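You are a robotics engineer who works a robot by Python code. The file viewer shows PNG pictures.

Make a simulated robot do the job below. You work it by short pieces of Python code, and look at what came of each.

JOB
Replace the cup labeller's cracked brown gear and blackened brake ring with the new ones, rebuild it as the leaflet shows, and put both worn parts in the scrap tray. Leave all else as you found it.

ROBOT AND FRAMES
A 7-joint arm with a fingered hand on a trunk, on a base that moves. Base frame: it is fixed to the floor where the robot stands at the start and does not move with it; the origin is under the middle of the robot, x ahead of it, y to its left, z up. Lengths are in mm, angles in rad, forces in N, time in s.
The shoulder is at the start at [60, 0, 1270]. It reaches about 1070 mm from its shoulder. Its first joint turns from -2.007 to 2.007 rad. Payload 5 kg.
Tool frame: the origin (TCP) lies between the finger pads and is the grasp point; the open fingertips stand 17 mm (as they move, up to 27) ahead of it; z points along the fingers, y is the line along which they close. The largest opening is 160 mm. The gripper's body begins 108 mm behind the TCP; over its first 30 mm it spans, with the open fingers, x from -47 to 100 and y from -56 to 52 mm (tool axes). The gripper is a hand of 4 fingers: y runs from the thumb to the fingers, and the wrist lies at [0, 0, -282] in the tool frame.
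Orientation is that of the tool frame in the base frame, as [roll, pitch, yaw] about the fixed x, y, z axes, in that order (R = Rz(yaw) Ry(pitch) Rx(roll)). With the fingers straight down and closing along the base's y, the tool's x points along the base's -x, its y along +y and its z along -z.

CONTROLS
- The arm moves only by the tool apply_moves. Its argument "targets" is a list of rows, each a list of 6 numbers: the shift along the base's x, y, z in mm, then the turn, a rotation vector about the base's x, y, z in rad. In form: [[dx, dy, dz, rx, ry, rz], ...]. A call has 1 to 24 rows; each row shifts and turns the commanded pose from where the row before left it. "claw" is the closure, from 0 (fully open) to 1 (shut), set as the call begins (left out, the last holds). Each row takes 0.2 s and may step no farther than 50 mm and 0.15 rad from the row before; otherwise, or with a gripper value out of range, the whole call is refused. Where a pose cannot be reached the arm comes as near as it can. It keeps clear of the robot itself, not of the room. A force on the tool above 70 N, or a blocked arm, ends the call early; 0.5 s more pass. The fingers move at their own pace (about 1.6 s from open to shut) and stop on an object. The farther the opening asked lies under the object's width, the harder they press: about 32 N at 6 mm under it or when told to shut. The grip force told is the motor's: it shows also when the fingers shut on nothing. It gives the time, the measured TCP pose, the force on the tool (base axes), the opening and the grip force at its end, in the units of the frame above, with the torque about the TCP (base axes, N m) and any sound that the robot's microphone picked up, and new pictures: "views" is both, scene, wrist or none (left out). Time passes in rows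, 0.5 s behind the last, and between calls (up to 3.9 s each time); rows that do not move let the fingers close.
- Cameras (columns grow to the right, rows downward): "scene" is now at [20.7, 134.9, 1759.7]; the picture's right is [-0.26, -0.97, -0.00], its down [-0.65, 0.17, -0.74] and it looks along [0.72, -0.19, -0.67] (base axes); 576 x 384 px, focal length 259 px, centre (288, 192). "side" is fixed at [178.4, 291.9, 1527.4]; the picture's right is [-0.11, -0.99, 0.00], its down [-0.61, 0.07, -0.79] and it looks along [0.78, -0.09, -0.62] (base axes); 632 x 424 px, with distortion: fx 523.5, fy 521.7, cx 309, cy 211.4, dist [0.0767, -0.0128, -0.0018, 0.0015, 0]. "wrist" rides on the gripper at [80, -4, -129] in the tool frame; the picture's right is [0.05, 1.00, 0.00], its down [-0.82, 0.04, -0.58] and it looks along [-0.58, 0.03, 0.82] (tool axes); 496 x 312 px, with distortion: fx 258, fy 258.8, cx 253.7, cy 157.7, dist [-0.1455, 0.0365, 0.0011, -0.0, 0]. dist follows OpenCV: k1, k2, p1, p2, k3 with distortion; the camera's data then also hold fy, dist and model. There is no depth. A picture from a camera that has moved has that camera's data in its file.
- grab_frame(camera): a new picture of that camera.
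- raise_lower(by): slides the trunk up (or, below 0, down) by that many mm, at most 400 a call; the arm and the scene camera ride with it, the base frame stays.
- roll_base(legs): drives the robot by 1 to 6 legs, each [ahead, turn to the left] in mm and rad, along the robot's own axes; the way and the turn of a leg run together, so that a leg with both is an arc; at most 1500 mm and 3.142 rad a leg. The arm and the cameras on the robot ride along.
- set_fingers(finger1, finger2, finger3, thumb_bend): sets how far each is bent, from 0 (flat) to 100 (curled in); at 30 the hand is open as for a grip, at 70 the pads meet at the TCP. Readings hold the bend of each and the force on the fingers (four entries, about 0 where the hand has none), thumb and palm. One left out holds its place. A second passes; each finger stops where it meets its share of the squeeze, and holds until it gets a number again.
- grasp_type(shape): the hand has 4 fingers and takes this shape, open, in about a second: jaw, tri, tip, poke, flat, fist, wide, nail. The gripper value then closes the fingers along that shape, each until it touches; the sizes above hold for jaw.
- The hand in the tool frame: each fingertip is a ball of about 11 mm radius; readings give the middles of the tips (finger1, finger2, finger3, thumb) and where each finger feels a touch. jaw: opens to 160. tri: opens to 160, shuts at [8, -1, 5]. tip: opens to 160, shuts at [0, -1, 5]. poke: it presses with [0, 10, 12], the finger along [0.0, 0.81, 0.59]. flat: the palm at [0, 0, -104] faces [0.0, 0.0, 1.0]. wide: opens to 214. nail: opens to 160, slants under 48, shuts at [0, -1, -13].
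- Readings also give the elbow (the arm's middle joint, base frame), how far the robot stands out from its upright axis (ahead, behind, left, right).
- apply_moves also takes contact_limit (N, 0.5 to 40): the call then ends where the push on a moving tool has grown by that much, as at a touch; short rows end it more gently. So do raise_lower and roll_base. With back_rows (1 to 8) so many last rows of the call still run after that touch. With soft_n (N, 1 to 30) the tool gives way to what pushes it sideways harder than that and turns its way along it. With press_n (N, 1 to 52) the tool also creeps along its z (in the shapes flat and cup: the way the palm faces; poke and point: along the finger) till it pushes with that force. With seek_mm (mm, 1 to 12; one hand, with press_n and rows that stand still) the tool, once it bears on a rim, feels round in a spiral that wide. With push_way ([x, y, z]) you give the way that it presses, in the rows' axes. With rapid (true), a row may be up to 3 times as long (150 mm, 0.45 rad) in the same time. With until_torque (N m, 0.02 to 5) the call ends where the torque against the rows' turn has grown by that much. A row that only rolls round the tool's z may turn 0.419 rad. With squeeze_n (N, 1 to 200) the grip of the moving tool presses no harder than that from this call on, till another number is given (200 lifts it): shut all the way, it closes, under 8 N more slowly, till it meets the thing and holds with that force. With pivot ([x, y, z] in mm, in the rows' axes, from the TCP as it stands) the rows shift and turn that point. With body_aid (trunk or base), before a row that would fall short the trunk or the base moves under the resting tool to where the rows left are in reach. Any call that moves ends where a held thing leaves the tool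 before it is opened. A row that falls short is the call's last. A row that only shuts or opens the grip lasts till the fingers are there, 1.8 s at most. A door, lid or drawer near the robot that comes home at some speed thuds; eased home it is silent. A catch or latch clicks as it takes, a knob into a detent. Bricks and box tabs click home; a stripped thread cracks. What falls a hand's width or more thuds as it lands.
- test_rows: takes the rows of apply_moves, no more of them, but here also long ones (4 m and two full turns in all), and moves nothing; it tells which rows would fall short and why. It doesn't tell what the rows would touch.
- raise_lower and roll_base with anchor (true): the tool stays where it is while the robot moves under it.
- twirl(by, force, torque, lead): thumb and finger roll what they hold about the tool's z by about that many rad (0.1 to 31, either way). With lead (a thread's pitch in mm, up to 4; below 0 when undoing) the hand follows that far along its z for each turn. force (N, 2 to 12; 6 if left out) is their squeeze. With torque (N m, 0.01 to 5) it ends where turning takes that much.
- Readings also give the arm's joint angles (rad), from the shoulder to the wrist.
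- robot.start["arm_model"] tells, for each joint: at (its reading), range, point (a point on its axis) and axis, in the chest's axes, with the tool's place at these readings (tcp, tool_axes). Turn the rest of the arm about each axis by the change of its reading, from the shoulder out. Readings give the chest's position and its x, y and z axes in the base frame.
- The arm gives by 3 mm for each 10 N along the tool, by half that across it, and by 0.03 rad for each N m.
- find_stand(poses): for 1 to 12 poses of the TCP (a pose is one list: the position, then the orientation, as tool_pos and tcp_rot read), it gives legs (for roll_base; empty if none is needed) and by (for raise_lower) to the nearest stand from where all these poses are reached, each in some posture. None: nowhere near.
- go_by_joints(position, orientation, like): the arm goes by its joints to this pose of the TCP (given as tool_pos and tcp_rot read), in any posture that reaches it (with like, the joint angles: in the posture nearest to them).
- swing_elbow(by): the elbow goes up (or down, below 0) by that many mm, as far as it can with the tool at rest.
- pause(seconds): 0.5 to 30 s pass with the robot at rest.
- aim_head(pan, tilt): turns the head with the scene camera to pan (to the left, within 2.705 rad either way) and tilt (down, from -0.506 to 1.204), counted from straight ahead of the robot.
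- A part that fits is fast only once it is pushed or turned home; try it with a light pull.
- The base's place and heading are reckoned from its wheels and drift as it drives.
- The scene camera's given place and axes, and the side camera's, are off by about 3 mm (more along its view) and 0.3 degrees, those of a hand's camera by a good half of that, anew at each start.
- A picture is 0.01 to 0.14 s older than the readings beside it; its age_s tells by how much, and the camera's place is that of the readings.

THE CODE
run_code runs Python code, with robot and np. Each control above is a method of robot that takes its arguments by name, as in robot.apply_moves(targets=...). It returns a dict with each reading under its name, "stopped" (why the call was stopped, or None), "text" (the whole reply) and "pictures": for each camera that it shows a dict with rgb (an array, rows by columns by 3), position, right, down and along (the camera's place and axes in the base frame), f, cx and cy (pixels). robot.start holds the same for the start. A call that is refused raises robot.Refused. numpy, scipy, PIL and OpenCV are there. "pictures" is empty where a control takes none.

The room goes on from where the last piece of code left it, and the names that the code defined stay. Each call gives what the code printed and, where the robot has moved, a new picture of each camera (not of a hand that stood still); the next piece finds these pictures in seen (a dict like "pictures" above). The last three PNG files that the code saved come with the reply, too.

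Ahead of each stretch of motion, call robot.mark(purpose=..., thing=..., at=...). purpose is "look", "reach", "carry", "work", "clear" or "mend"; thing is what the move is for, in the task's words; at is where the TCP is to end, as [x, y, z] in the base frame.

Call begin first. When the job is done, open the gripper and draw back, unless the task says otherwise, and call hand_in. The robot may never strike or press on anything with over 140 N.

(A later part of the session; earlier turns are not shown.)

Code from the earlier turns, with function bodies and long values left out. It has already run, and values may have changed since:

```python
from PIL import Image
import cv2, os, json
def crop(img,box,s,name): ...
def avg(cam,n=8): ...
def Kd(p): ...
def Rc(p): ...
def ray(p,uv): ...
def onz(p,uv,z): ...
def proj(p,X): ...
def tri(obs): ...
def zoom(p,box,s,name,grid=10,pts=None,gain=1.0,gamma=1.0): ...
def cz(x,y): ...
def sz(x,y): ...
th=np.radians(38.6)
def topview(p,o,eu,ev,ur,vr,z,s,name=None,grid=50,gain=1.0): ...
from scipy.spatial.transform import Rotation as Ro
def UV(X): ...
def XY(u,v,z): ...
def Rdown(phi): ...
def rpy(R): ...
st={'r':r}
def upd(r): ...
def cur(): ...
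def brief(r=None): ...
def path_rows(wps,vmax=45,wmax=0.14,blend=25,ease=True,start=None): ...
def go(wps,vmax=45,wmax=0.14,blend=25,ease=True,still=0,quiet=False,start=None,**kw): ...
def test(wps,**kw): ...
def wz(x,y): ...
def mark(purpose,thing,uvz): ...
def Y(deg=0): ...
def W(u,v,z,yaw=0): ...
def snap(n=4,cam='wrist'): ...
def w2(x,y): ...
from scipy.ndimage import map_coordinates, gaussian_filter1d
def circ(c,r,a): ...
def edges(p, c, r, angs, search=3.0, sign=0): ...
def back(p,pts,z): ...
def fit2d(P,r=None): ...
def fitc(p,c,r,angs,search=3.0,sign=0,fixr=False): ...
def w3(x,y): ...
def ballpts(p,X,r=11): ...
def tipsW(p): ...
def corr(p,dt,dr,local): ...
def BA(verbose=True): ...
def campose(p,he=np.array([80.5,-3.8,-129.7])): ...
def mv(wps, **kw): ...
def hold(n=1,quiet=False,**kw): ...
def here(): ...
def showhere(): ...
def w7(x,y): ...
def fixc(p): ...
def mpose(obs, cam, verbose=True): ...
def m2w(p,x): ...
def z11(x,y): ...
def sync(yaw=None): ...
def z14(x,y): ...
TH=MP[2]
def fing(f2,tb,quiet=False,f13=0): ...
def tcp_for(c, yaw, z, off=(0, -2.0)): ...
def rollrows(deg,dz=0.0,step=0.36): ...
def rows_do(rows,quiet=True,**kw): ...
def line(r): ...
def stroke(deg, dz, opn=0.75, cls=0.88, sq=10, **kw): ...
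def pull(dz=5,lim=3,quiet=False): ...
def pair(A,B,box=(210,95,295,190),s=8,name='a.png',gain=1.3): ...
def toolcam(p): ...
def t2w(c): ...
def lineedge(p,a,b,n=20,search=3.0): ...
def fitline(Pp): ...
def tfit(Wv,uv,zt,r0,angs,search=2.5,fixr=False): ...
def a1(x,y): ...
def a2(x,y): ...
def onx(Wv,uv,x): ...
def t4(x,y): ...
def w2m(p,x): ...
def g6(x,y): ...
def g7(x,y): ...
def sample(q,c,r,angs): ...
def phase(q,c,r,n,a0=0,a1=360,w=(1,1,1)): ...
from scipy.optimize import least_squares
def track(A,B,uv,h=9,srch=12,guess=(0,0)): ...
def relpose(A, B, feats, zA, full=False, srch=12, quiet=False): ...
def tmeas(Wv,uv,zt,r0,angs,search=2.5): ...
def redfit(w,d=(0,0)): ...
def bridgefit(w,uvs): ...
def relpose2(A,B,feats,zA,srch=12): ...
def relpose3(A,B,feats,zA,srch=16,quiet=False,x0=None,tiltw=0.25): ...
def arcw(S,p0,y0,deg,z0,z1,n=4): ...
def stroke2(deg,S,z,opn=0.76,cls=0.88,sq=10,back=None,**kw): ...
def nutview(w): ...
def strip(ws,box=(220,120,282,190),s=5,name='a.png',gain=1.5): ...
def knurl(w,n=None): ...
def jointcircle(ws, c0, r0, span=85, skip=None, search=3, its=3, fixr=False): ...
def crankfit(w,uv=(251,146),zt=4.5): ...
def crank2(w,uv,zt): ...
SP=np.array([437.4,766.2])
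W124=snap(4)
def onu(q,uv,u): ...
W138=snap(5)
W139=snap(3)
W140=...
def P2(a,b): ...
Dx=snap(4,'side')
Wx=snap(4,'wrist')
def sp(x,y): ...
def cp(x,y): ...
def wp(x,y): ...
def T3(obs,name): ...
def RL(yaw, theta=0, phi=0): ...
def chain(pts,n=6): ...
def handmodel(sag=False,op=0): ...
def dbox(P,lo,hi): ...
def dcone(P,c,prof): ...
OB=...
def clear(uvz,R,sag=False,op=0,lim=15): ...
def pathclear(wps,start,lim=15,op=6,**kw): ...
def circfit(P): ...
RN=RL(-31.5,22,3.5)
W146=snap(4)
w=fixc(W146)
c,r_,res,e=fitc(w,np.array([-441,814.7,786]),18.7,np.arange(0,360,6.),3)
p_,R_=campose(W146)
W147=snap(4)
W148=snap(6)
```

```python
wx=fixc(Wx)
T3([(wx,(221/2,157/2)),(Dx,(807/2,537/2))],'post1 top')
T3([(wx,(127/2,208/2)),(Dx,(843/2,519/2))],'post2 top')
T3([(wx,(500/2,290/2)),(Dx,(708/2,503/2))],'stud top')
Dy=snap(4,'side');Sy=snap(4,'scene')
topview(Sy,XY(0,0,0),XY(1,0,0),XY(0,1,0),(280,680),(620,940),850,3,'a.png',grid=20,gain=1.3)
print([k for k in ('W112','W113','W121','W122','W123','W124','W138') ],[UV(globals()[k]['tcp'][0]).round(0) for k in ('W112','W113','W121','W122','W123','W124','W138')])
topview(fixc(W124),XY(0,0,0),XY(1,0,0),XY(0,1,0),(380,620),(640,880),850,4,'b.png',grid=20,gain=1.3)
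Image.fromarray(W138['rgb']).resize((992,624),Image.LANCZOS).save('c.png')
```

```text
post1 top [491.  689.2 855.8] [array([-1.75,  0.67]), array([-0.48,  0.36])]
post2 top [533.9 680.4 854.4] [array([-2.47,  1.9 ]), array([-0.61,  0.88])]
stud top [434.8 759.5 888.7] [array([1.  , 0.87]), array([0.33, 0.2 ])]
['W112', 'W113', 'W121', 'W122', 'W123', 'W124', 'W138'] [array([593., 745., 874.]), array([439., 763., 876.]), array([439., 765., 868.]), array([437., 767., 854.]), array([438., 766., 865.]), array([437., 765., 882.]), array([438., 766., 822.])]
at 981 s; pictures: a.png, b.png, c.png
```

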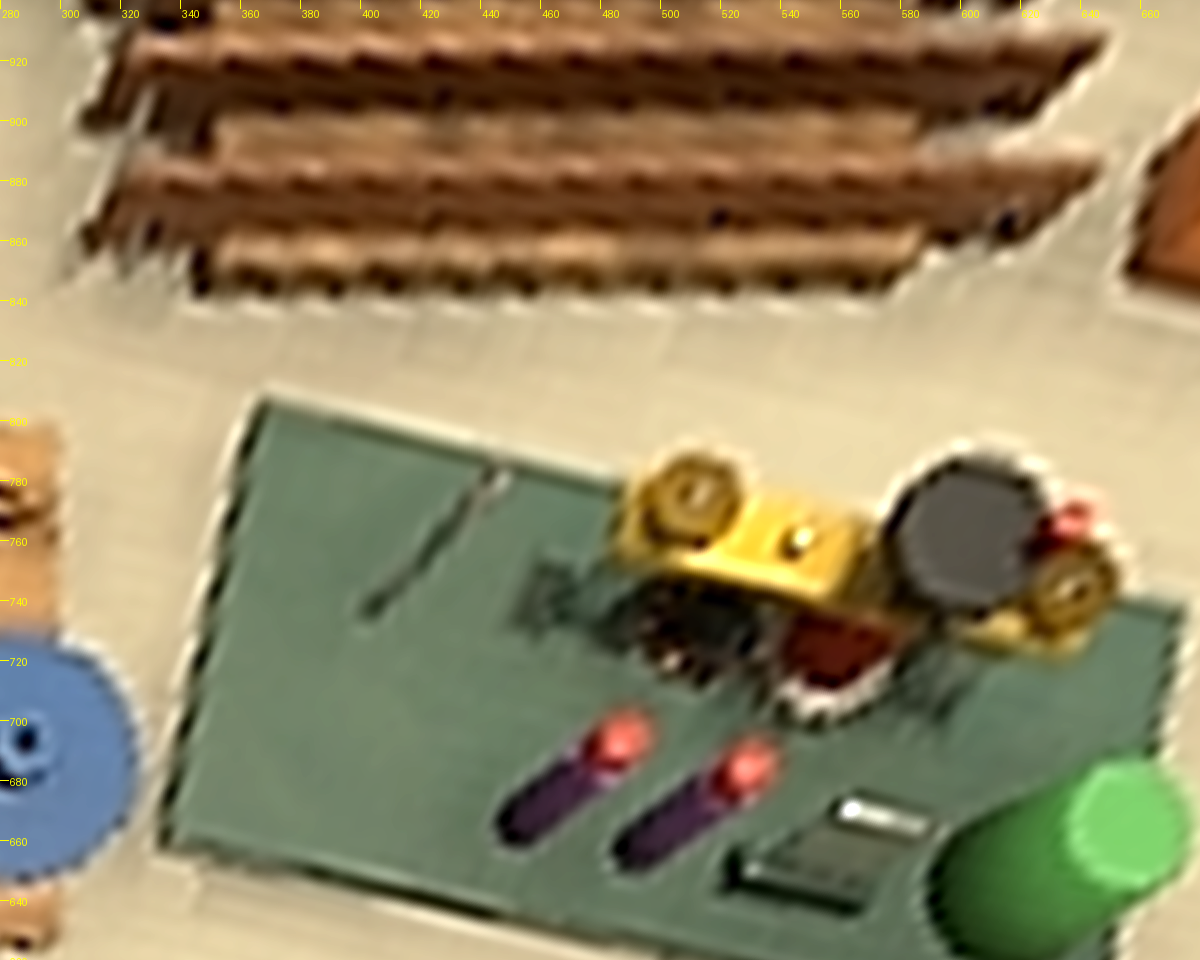

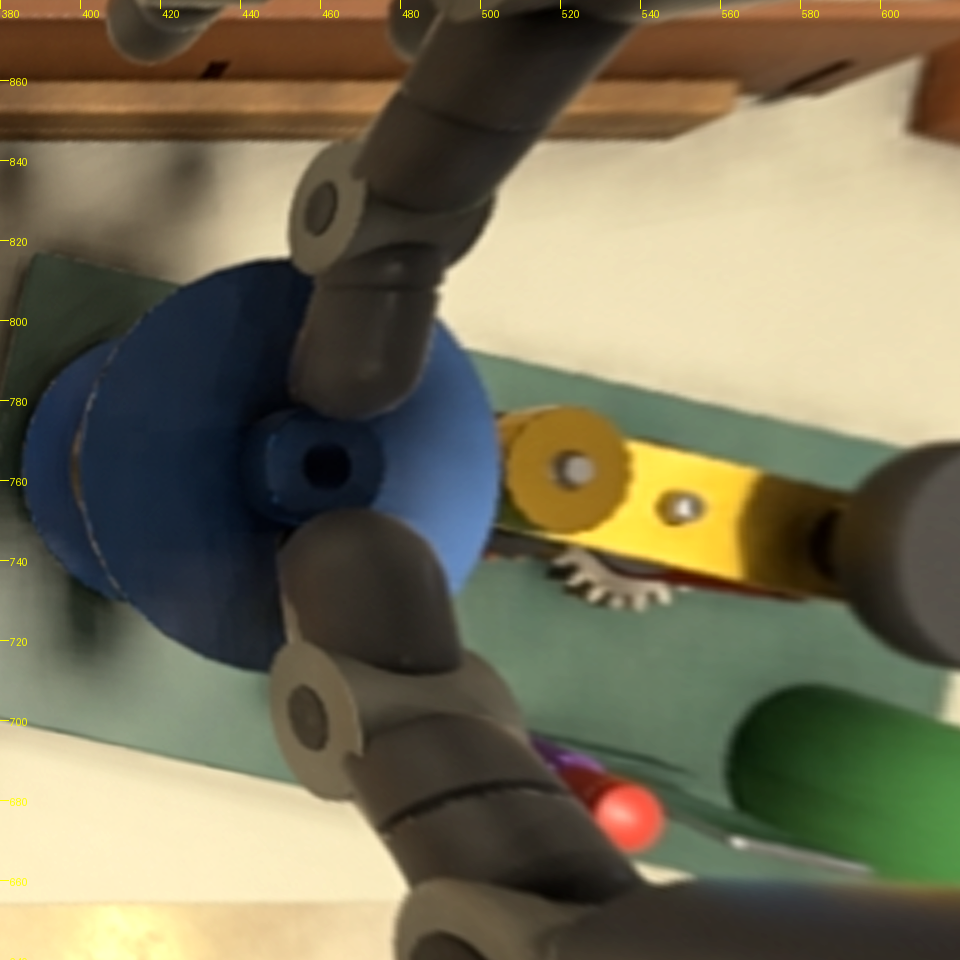

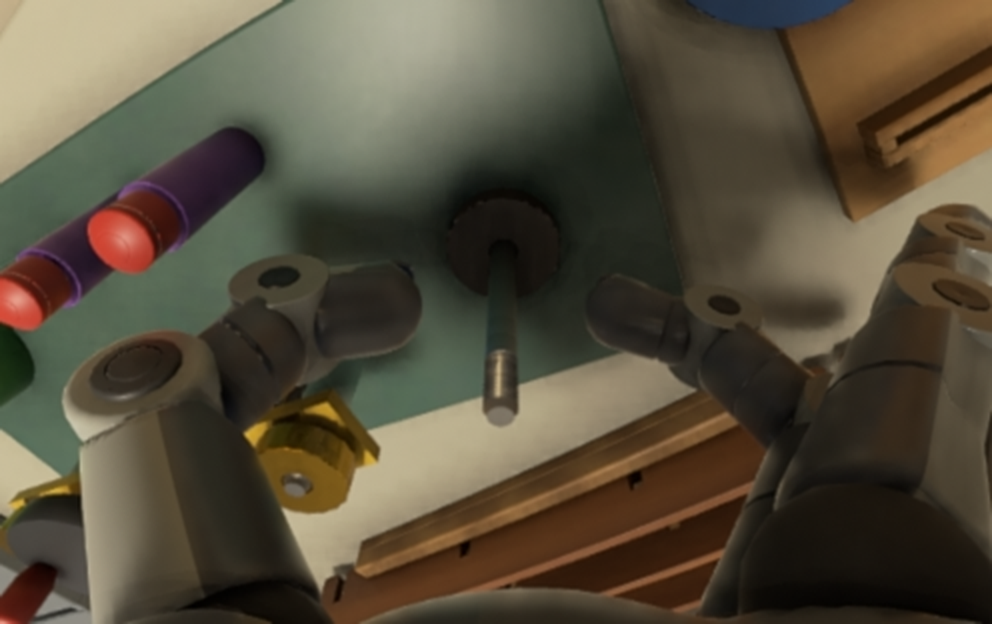

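```python
def dobox(P,c,ang,lo,hi):
    a=np.radians(ang);Q=P.copy();d=P[:,:2]-np.array(c);Q[:,0]=d[:,0]*np.cos(a)+d[:,1]*np.sin(a);Q[:,1]=-d[:,0]*np.sin(a)+d[:,1]*np.cos(a);return dbox(Q,lo,hi)
OB['post1']=lambda P:dcone(P,(491,692),[(790,9),(856,9)])
OB['post2']=lambda P:dcone(P,(534,682),[(790,9),(856,9)])
OB['bridge']=lambda P:dobox(P,(509.6,766),TH,(-21,-15,840),(145,15,851))
OB['stand']=lambda P:dcone(P,(509.6,766),[(790,10),(845,10)])
OB['nutA']=lambda P:dcone(P,(509.6,766),[(850,15),(864,15)])
OB['blk']=lambda P:dcone(P,(545,758),[(790,27),(805,27),(806,18),(842,18)])
OB['crank']=lambda P:dcone(P,(592,747),[(852,25),(880,25)])
OB['rack']=lambda P:np.minimum(dbox(P,(370,879,779),(630,893,800)),dbox(P,(325,891,779),(660,990,829)))
OB['base']=lambda P:dobox(P,(356,685),TH,(0,0,779),(330,145,792))
OB['board']=lambda P:np.minimum(dbox(P,(-97,649,779),(331,835,787)),dbox(P,(269,792,779),(320,809,800)))
for yaw in (36,40,44,48,52):
    for t_ in (0,10,15,22):
        worst={}
        for z in (850,835,820,810,798):
            for d,k,o in clear((437.4,766.2,z),RL(yaw,t_,3.5*t_/22),False,6,lim=14):
                if o not in('base','bench'): worst[(k,o)]=min(worst.get((k,o),99),d)
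        print(yaw,t_,worst)
```

```text
36 0 {('th', 'post1'): -7.4, ('f3', 'rack'): -4.2}
36 10 {('th', 'post1'): -6.0, ('f3', 'rack'): -5.1}
36 15 {('f3', 'rack'): -5.4, ('th', 'post1'): -3.6, ('th', 'nutA'): 10.8}
36 22 {('th', 'post1'): 1.0, ('f3', 'rack'): -5.7, ('th', 'nutA'): 1.5, ('th', 'bridge'): 8.9}
40 0 {('th', 'post1'): -6.4, ('f3', 'rack'): -0.5}
40 10 {('th', 'post1'): -2.2, ('f3', 'rack'): -1.5}
40 15 {('f3', 'rack'): -2.1, ('th', 'post1'): 1.2, ('th', 'bridge'): 12.4, ('th', 'nutA'): 7.2}
40 22 {('f3', 'rack'): -3.7, ('th', 'post1'): 6.4, ('th', 'bridge'): 5.0, ('th', 'nutA'): -2.5, ('th', 'stand'): 13.3}
44 0 {('th', 'post1'): -3.9, ('f3', 'rack'): 1.3}
44 10 {('f3', 'rack'): -0.9, ('th', 'post1'): 2.4, ('th', 'bridge'): 12.1, ('th', 'nutA'): 10.1}
44 15 {('f3', 'rack'): -2.0, ('th', 'bridge'): 8.9, ('th', 'post1'): 6.2, ('th', 'nutA'): 3.7}
44 22 {('th', 'bridge'): 1.3, ('f3', 'rack'): -3.6, ('th', 'nutA'): -5.9, ('th', 'post1'): 11.5, ('th', 'stand'): 9.8}
48 0 {('th', 'bridge'): 12.1, ('th', 'post1'): -0.2, ('f3', 'rack'): 3.9, ('f1', 'board'): 11.1}
48 10 {('th', 'bridge'): 9.1, ('th', 'nutA'): 5.8, ('f3', 'rack'): 1.2, ('th', 'post1'): 7.3}
48 15 {('th', 'bridge'): 5.2, ('th', 'nutA'): -0.4, ('f3', 'rack'): -0.0, ('th', 'post1'): 11.5, ('th', 'stand'): 12.8}
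48 22 {('th', 'bridge'): -1.8, ('th', 'nutA'): -8.3, ('f3', 'rack'): -1.6, ('th', 'stand'): 5.6, ('th', 'blk'): 11.7}
52 0 {('th', 'bridge'): 8.9, ('th', 'post1'): 4.1, ('f3', 'rack'): 10.2, ('f1', 'board'): 4.6}
52 10 {('th', 'bridge'): 5.8, ('th', 'nutA'): 1.6, ('f3', 'rack'): 7.4, ('th', 'post1'): 12.5, ('f1', 'board'): 12.9, ('th', 'stand'): 13.0}
52 15 {('th', 'bridge'): 0.8, ('th', 'nutA'): -4.9, ('f3', 'rack'): 6.3, ('th', 'stand'): 8.7}
52 22 {('th', 'nutA'): -13.0, ('th', 'bridge'): -6.7, ('th', 'stand'): 1.4, ('f3', 'rack'): 5.1, ('th', 'blk'): 6.9}
at 981 s; pictures: none, as the robot has not moved
```

```python
def ringpose(Wv,x0=None,r0=18.9,quiet=False):
    # the ring's top centre and tilt in the tool frame, from its outline
    q=toolcam(Wv);R0=Y(0)
    x=np.array([-0.5,-1.8,-3.5,22.,3.5] if x0 is None else x0,float)
    g=cv2.GaussianBlur(np.asarray(Wv['rgb'],np.float32),(0,0),0.5)
    ang=np.radians(np.r_[np.arange(-62,63,4.),np.arange(135,226,4.)])
    def pts(x,rr):
        Rr=Ro.from_euler('y',-x[3],degrees=True).as_matrix()@Ro.from_euler('x',x[4],degrees=True).as_matrix()
        Pt=np.c_[rr*np.cos(ang),rr*np.sin(ang),0*ang]@Rr.T+x[:3]
        return proj(q,Pt@R0.T)
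    for it in range(3):
        rs=np.arange(r0-2,r0+2.01,0.1);U=np.array([pts(x,r) for r in rs])
        S=np.stack([map_coordinates(g[:,:,c],[U[:,:,1],U[:,:,0]],order=1) for c in range(3)],-1)
        D=np.linalg.norm(gaussian_filter1d(S,2,axis=0,order=1),axis=2);i=D.argmax(0);E=U[i,np.arange(len(ang))]
        def f(y):
            xx=np.r_[y,x[3:]];A=pts(xx,r0);N=pts(xx,r0+1)-A;N/=np.linalg.norm(N,axis=1)[:,None];return ((E-A)*N).sum(1)
        s=least_squares(f,x[:3],loss='soft_l1',f_scale=0.3);x[:3]=s.x
    if not quiet: print('ring top centre in tool',x.round(2),'res',np.abs(s.fun).mean().round(2))
    return x
x146=ringpose(W146);x147=ringpose(W147);x148=ringpose(W148)
def pathclear(wps,start,lim=15,op=6,sag=False,**kw):
    rows=path_rows(wps,start=start,**kw);p,R=start;p=p.copy()
    for i,w in enumerate(rows):
        p=p+np.array(w[:3]);R=Ro.from_rotvec(w[3:]).as_matrix()@R
        print(i,UV(p).round(0),round(float(np.degrees(np.arctan2(R[1,1],R[0,1])-th))),clear(UV(p),R,sag,op,lim)[:3])
RS=RL(54,22,3.5)
pS=np.array([SP[0],SP[1],872.5])-UV(RS@x148[:3]);print(pS)
wps=[W(-442,816,900,RN),W(-350,690,925,RL(-25,22,3.5)),W(-30,665,925,RL(20,22,3.5)),W(360,745,915,RS),W(pS[0],pS[1],908,RS),W(pS[0],pS[1],888,RS)]
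pathclear(wps,st['cmd'],lim=25,op=0,sag=True);test(wps)
```

```text
ring top centre in tool [-0.37 -1.4  -5.43 22.    3.5 ] res 0.19
ring top centre in tool [-1.16 -2.94 -3.9  22.    3.5 ] res 0.29
ring top centre in tool [-1.67 -3.08 -2.19 22.    3.5 ] res 0.31
[433.45203283 766.13674764 871.28812372]
0 [-442.  816.  851.] -32 []
1 [-439.  811.  894.] -32 []
2 [-414.  778.  908.] -30 []
3 [-388.  742.  915.] -28 []
4 [-361.  706.  922.] -26 []
5 [-322.  688.  925.] -21 []
6 [-277.  684.  925.] -15 []
7 [-232.  681.  925.] -8 [(21.1, 'f1', 'divhigh')]
8 [-187.  677.  925.] -2 [(24.2, 'f1', 'divhigh'), (24.9, 'f3', 'divhigh')]
9 [-143.  674.  925.] 4 []
10 [-98. 670. 925.] 10 []
11 [-53. 667. 925.] 17 []
12 [ -8. 669. 924.] 22 []
13 [ 36. 678. 923.] 26 []
14 [ 80. 688. 922.] 30 []
15 [124. 697. 921.] 33 []
16 [168. 706. 920.] 37 []
17 [212. 715. 919.] 41 []
18 [256. 724. 918.] 45 []
19 [300. 733. 917.] 49 []
20 [344. 742. 915.] 53 []
21 [387. 753. 912.] 54 []
22 [430. 765. 907.] 54 []
23 [433. 766. 888.] 54 []
every row is in reach
fingertips at the last pose, as now bent (base frame): [[834.0, 241.0, 923.0], [870.0, 164.0, 919.0], [890.0, 248.0, 902.0], [873.0, 112.0, 918.0]]
at 981 s; pictures: scene, wrist, side
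```

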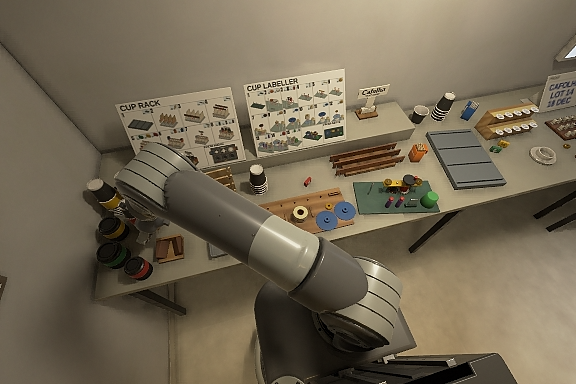

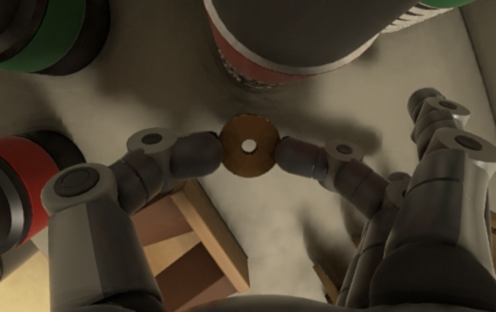

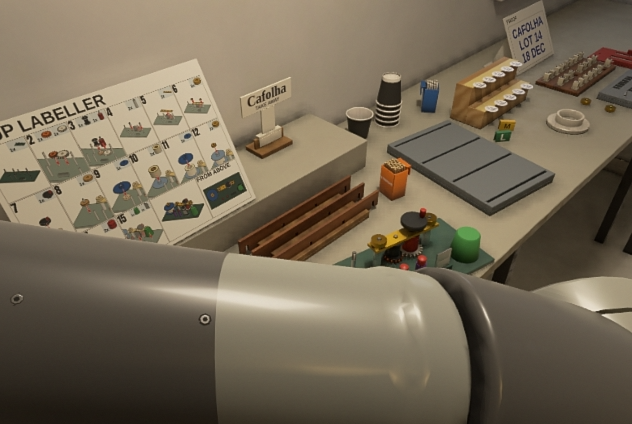

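```python
pS=np.array([440,764,872.5])-UV(RS@x148[:3])
wps=[W(-442,816,903,RN),W(-350,690,925,RL(-25,22,3.5)),W(-30,665,925,RL(20,22,3.5)),W(360,745,917,RS),W(pS[0],pS[1],910,RS)]
rows=path_rows(wps,start=st['cmd'],vmax=48);print(len(rows))
r=mv(wps,vmax=48,quiet=True)
r=mv([W(pS[0],pS[1],886,RS)],vmax=14)
W149=snap(6);showhere()
x149=ringpose(W149,x148)
zoom(W149,(195,95,305,195),9,'a.png',gain=1.5)
```

```text
23
t 986.7 stop None | UV [436.9 763.7 886.1] yaw 53.3 zax [-0.384  0.041 -0.922] | F [ 0.1  0.  -0.4] M [-0.03  0.01 -0.02] gap 26.6 grip 4.8
    finger forces: [0.0, 3.8, 0.0, 0.1, 3.8, 0.0]
    fingertips: [[29.9, 101.3, 0.8], [0.0, 22.9, -11.8], [-30.6, 106.2, 0.6], [-0.3, -29.2, -13.9]]
    touch: [-, [-1.9, 17.0, -2.3], -, [-2.1, -19.9, -1.4]]
    joints allow a turn about the tool's z of: [6.283, -1.222]
true UV [436.89 763.35 884.12] yaw 53.33 zax [-0.2724 -0.2755 -0.9219]
ring top centre in tool [-1.38 -3.14 -3.02 22.    3.5 ] res 0.47
at 987 s; pictures: scene, wrist, side, a.png
```

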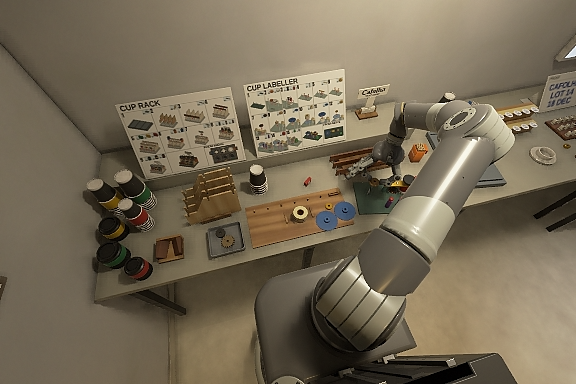

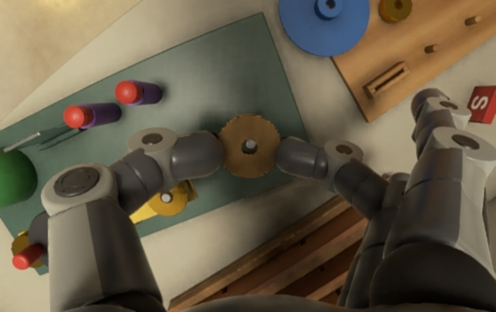

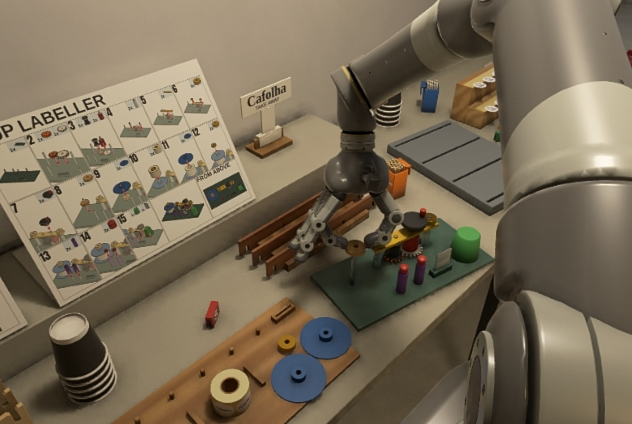

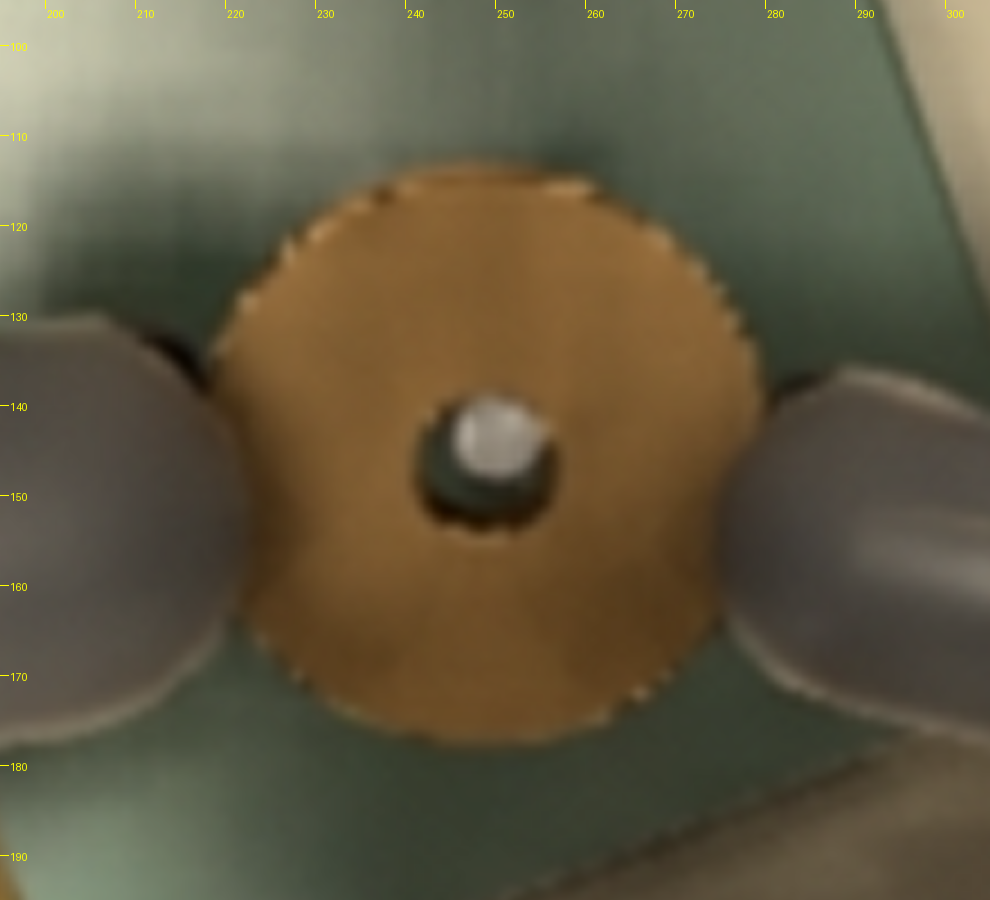

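```python
w=fixc(W149);p_,R_=campose(W149)
rc=UV(p_+R_@x149[:3]);print('ring',rc.round(2))
print('hole',UV(onz(w,(249.0,146.3),rc[2])).round(2),'stud',UV(onz(w,(250.4,143.4),872.5)).round(2))
c,r_,res,e=fitc(w,UV(onz(w,(249.0,146.3),rc[2])),4.7,np.arange(0,360,10.),1.0);print(c.round(2),r_,res)
D149=snap(6,'side');zoom(D149,(320,215,395,290),12,'a.png',gain=1.5)
```

```text
ring [440.96 763.36 886.19]
hole [440.72 763.25 886.19] stud [439.66 764.72 872.5 ]
[440.92 763.53 886.19] 4.515069505481198 0.18559380405308445
at 987 s; pictures: a.png
```

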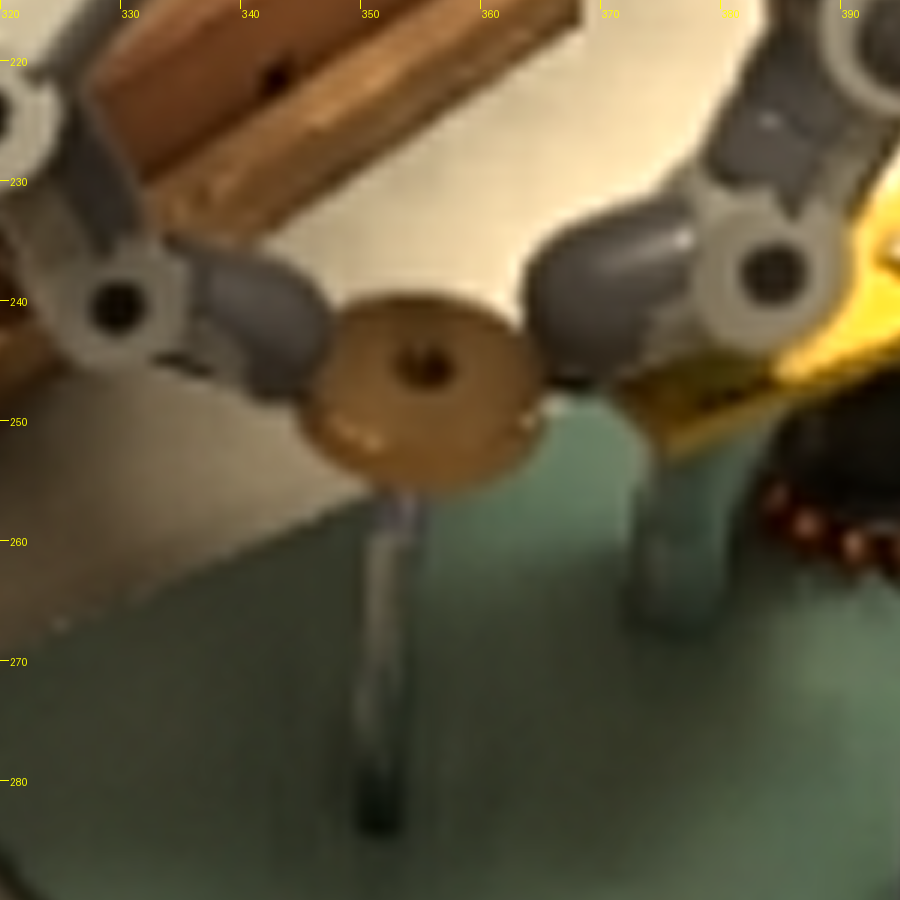

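```python
pc=UV(st['cmd'][0])+np.array([-1.25,1.3,0])
r=mv([W(pc[0],pc[1],881.5,RS)],vmax=3,ease=False)
W150=snap(6);showhere()
zoom(W150,(225,122,275,170),18,'a.png',gain=1.5,grid=5)
w=fixc(W150);p_,R_=campose(W150);rc=UV(p_+R_@x149[:3]);print(rc.round(2))
```

```text
t 987.4 stop None | UV [435.3 765.5 880.4] yaw 53.3 zax [-0.384  0.041 -0.922] | F [-0.1  0.1 -0.5] M [-0.03 -0.03  0.03] gap 26.6 grip 5.0
    finger forces: [0.1, 3.9, 0.0, 0.1, 3.8, 0.0]
    fingertips: [[29.9, 101.3, 0.8], [0.0, 22.9, -11.8], [-30.6, 106.2, 0.6], [-0.3, -29.2, -13.9]]
    touch: [-, [-1.9, 17.4, -1.6], -, [-2.2, -20.2, -2.4]]
    joints allow a turn about the tool's z of: [6.283, -1.222]
true UV [434.63 764.57 879.33] yaw 53.28 zax [-0.2713 -0.2753 -0.9223]
[438.7  764.57 881.41]
at 987 s; pictures: scene, wrist, side, a.png
```

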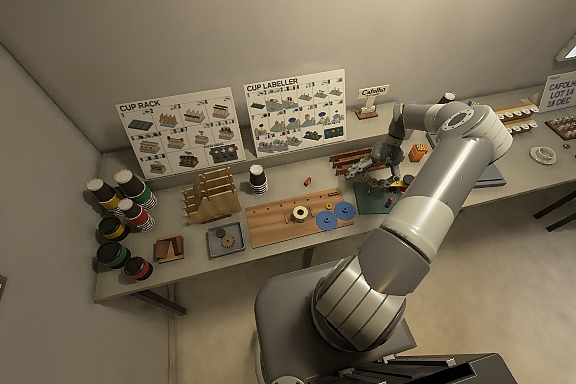

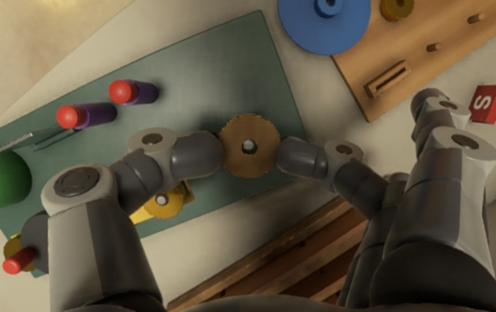

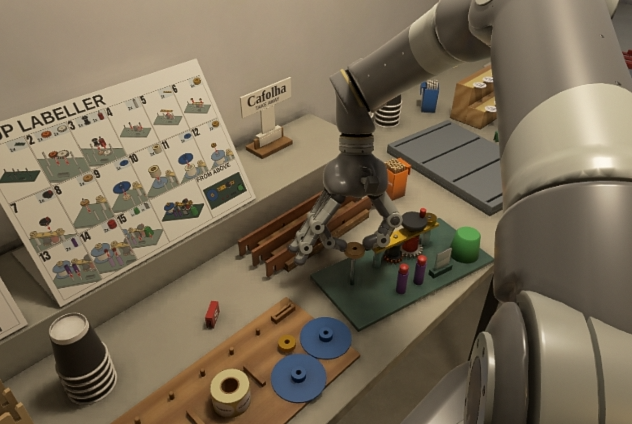

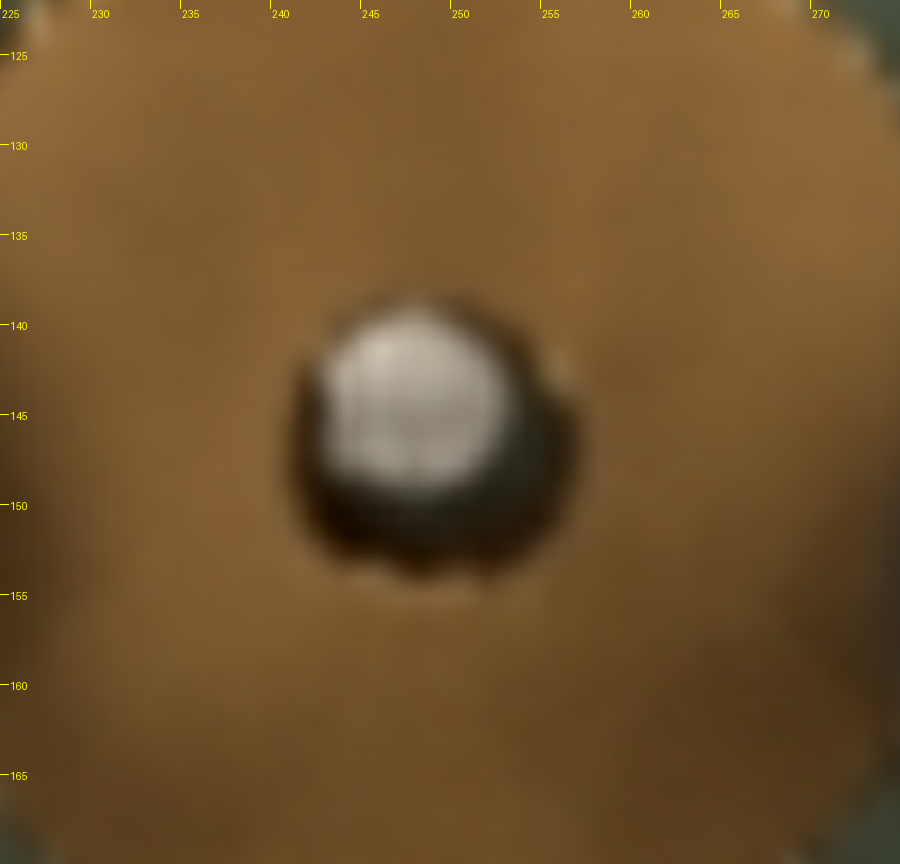

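```python
mark('work','new brake ring',(437.4,766.2,797))
pc=pc+np.array([0.55,-0.25,0])
r=mv([W(pc[0],pc[1],864,RS)],vmax=4,ease=False,contact_limit=4)
W151=snap(6);showhere()
pair(W150,W151,(205,100,295,185),8,'a.png',gain=1.5)
```

```text
t 988.8 stop None | UV [434.2 763.9 863.1] yaw 53.4 zax [-0.383  0.041 -0.923] | F [0.2 0.6 0.4] M [-0.    0.03  0.  ] gap 26.6 grip 4.9
    finger forces: [0.0, 4.0, 0.0, 0.0, 3.9, 0.0]
    fingertips: [[29.9, 101.3, 0.8], [0.0, 22.9, -11.8], [-30.6, 106.2, 0.6], [-0.3, -29.2, -13.9]]
    touch: [-, [-2.5, 16.8, -2.6], -, [-2.1, -19.7, -1.4]]
    joints allow a turn about the tool's z of: [6.109, -1.222]
true UV [434.96 764.15 863.16] yaw 53.28 zax [-0.2724 -0.2739 -0.9224]
at 989 s; pictures: scene, wrist, side, a.png
```

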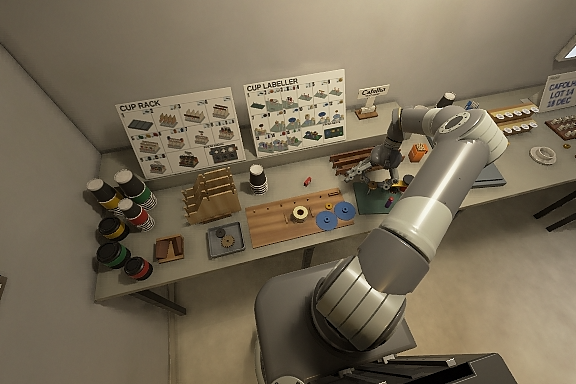

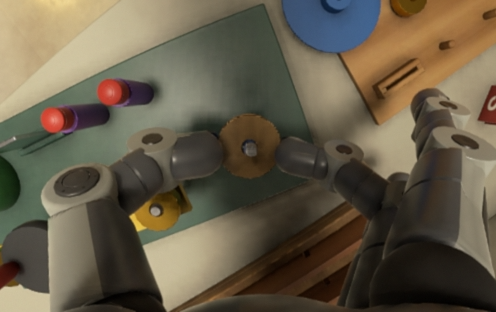

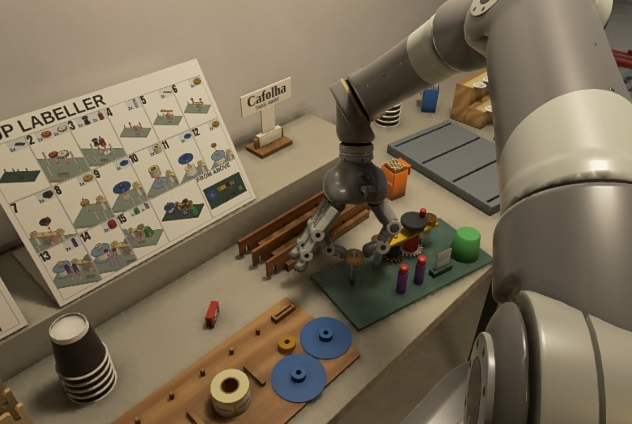

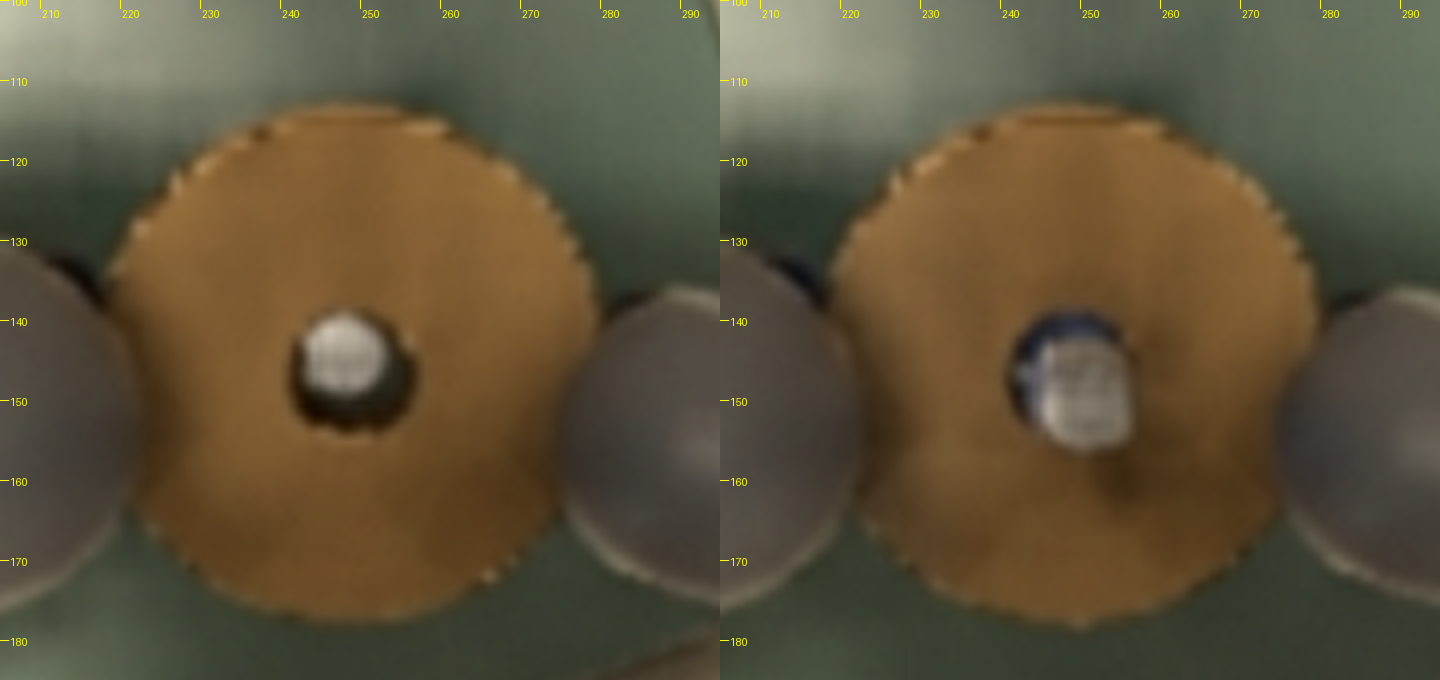

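```python
RU=RL(54,4,1)
r=mv([W(436.0,765.5,842,RU)],vmax=5,wmax=0.06,ease=False,contact_limit=5)
W152=snap(6);showhere()
pair(W151,W152,(205,100,295,200),8,'a.png',gain=1.5)
```

```text
t 990.5 stop None | UV [436.8 764.7 841. ] yaw 53.0 zax [-0.078  0.018 -0.997] | F [1.5 1.2 1.1] M [-0.01 -0.01  0.01] gap 26.7 grip 6.5
    finger forces: [0.1, 5.5, 0.1, 0.0, 5.6, 0.0]
    fingertips: [[29.8, 97.5, 4.0], [-0.4, 22.9, -11.4], [-29.6, 105.5, -1.6], [-0.3, -29.2, -13.9]]
    touch: [-, [-3.1, 17.2, -1.6], -, [-0.6, -19.8, -2.2]]
    joints allow a turn about the tool's z of: [5.76, -1.745]
true UV [436.26 764.6  839.82] yaw 53.01 zax [-0.0628 -0.0504 -0.9968]
at 991 s; pictures: scene, wrist, side, a.png
```

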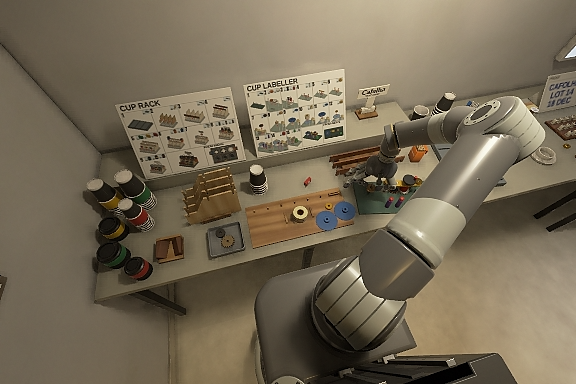

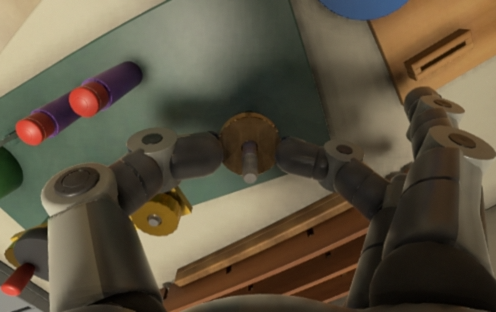

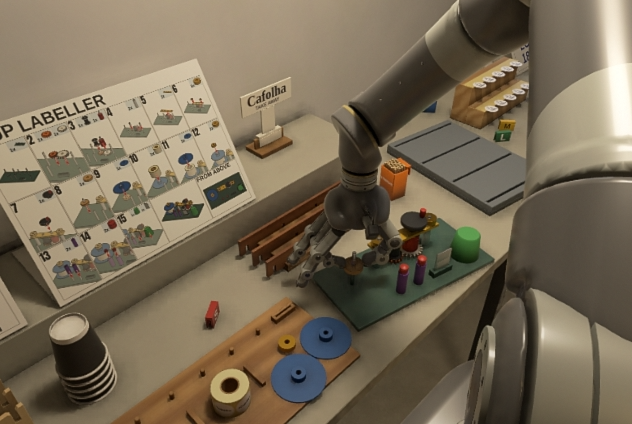

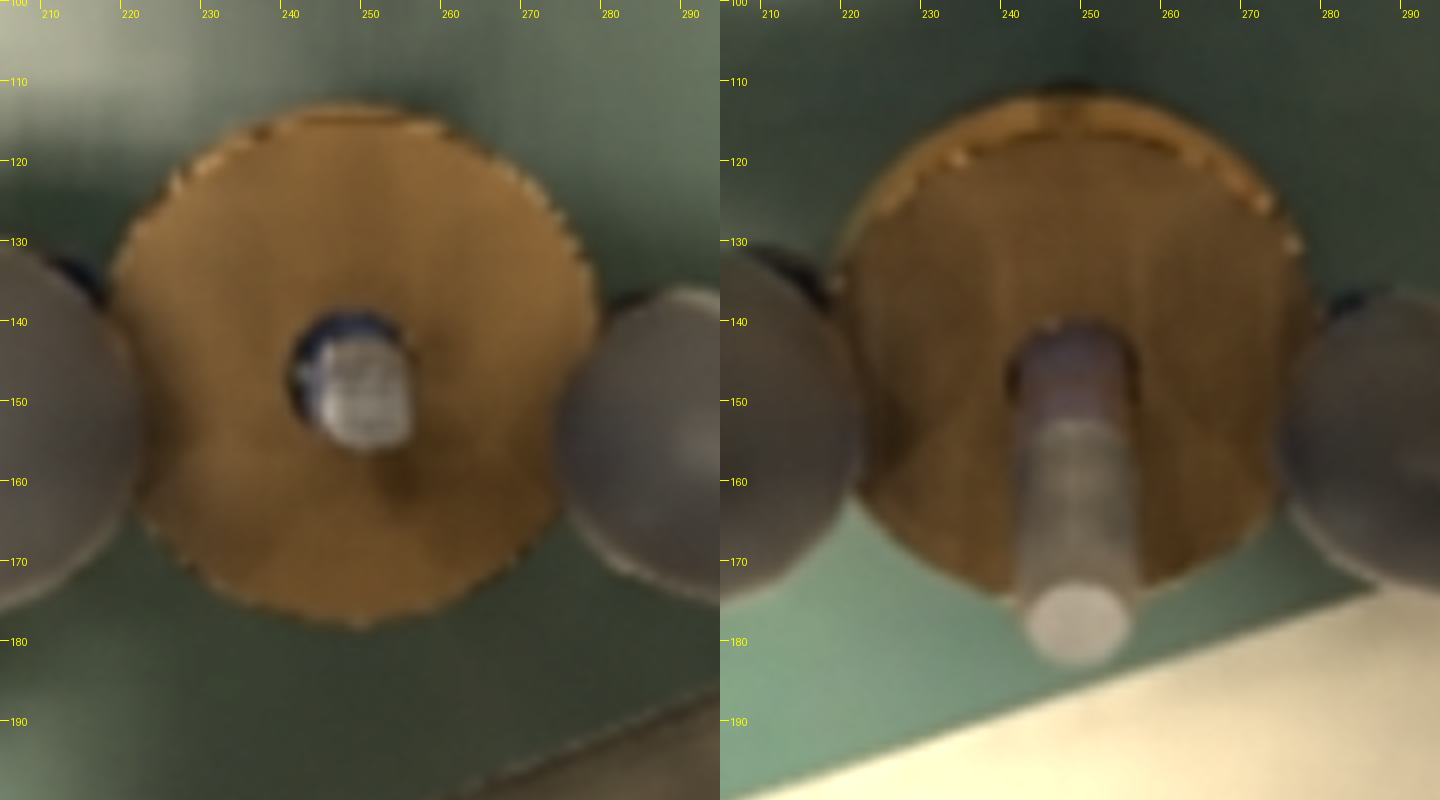

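```python
RU=RL(54,2,1)
r=mv([W(436.6,766.0,806,RU)],vmax=5,ease=False,contact_limit=6,quiet=True)
if not r['stopped']: r=mv([W(436.6,766.0,797.0,RU)],vmax=2.5,ease=False,contact_limit=5)
else: brief(r)
W153=snap(6);showhere()
pair(W140,W153,(205,100,295,200),8,'a.png',gain=1.8)
```

```text
t 993.5 stop None | UV [436.1 765.9 797.8] yaw 53.1 zax [-0.043  0.018 -0.999] | F [-0.6 -0.6  2. ] M [ 0.    0.04 -0.05] gap 26.7 grip 4.8
    finger forces: [0.0, 5.2, 0.0, 0.0, 4.6, 0.1]
    fingertips: [[30.3, 102.0, 0.8], [0.0, 22.5, -12.2], [-31.0, 102.7, 0.2], [-0.3, -29.2, -13.9]]
    touch: [-, [-0.3, 17.2, -1.9], -, [-1.5, -20.5, -1.3]]
    joints allow a turn about the tool's z of: [5.76, -1.745]
true UV [437.33 765.97 796.38] yaw 52.95 zax [-0.0403 -0.0214 -0.999 ]
at 994 s; pictures: scene, wrist, side, a.png
```

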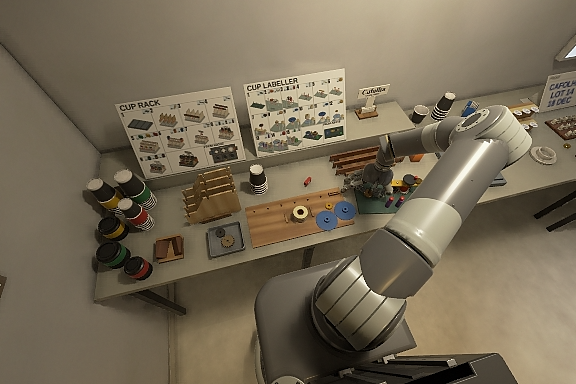

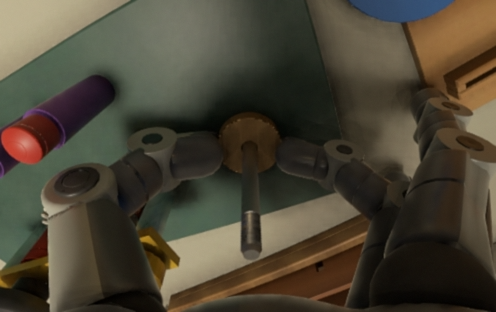

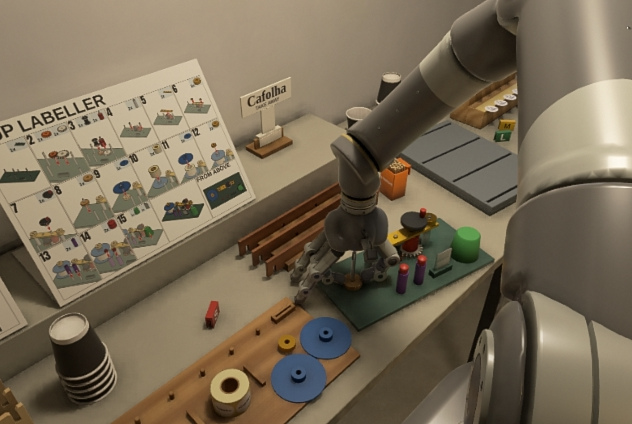

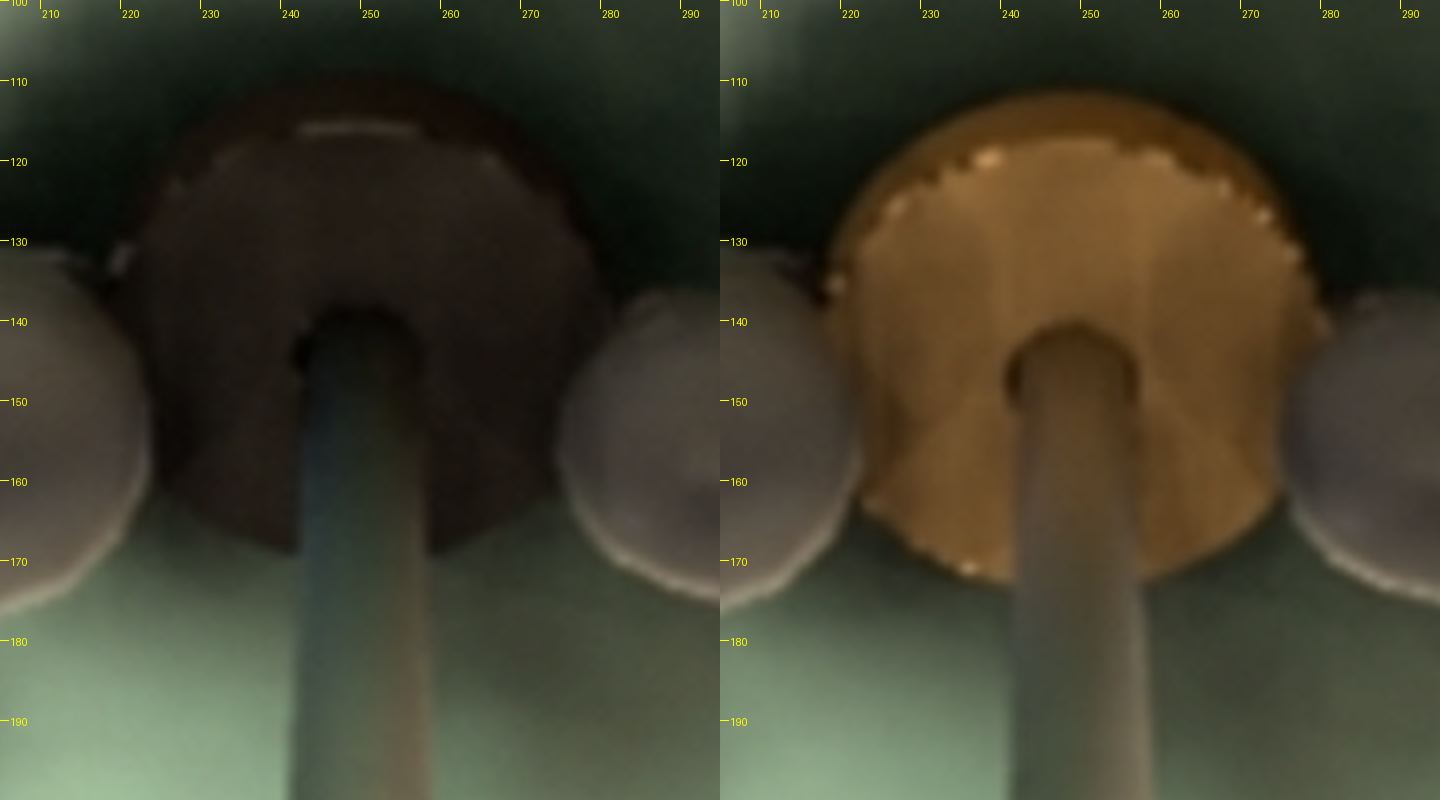

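```python
mark('clear','new brake ring',(436.6,766,890))
r=hold(2,claw=0.755,quiet=True)
W154=snap(4)
S154=snap(4,'side')
print('flange from side',UV(onz(Dx,(651/2,664/2),801)).round(1))
mark('reach','lower flange',(308,714,799))
r=mv([W(436.8,766,830,RU)],vmax=20,quiet=True)
W155=snap(4)
r=mv([W(436.8,766,898,54),W(330,722,885,54),W(308,714,822,54)],vmax=40,blend=20,claw=0.78)
W156=snap(6);showhere()
pair(W154,W155,(205,80,295,200),7,'a.png',gain=1.8)
zoom(W156,(160,50,340,220),6,'b.png',gain=1.6)
```

```text
flange from side [319.2 718.7 801. ]
t 998.1 stop None | UV [308.4 714.  822.9] yaw 53.1 zax [-0.002 -0.001 -1.   ] | F [0.  0.  0.2] M [ 0.    0.04 -0.01] gap 35.3 grip 0.0
    finger forces: [0.0, 0.0, 0.0, 0.0, 0.0, 0.1]
    fingertips: [[30.0, 120.8, -12.0], [-0.3, 28.2, -13.0], [-30.6, 121.6, -11.9], [-0.7, -30.4, -14.3]]
    joints allow a turn about the tool's z of: [5.76, -2.443]
true UV [307.08 712.96 820.51] yaw 53.02 zax [-0.0028 -0.0055 -1.    ]
at 998 s; pictures: scene, wrist, side, a.png, b.png
```

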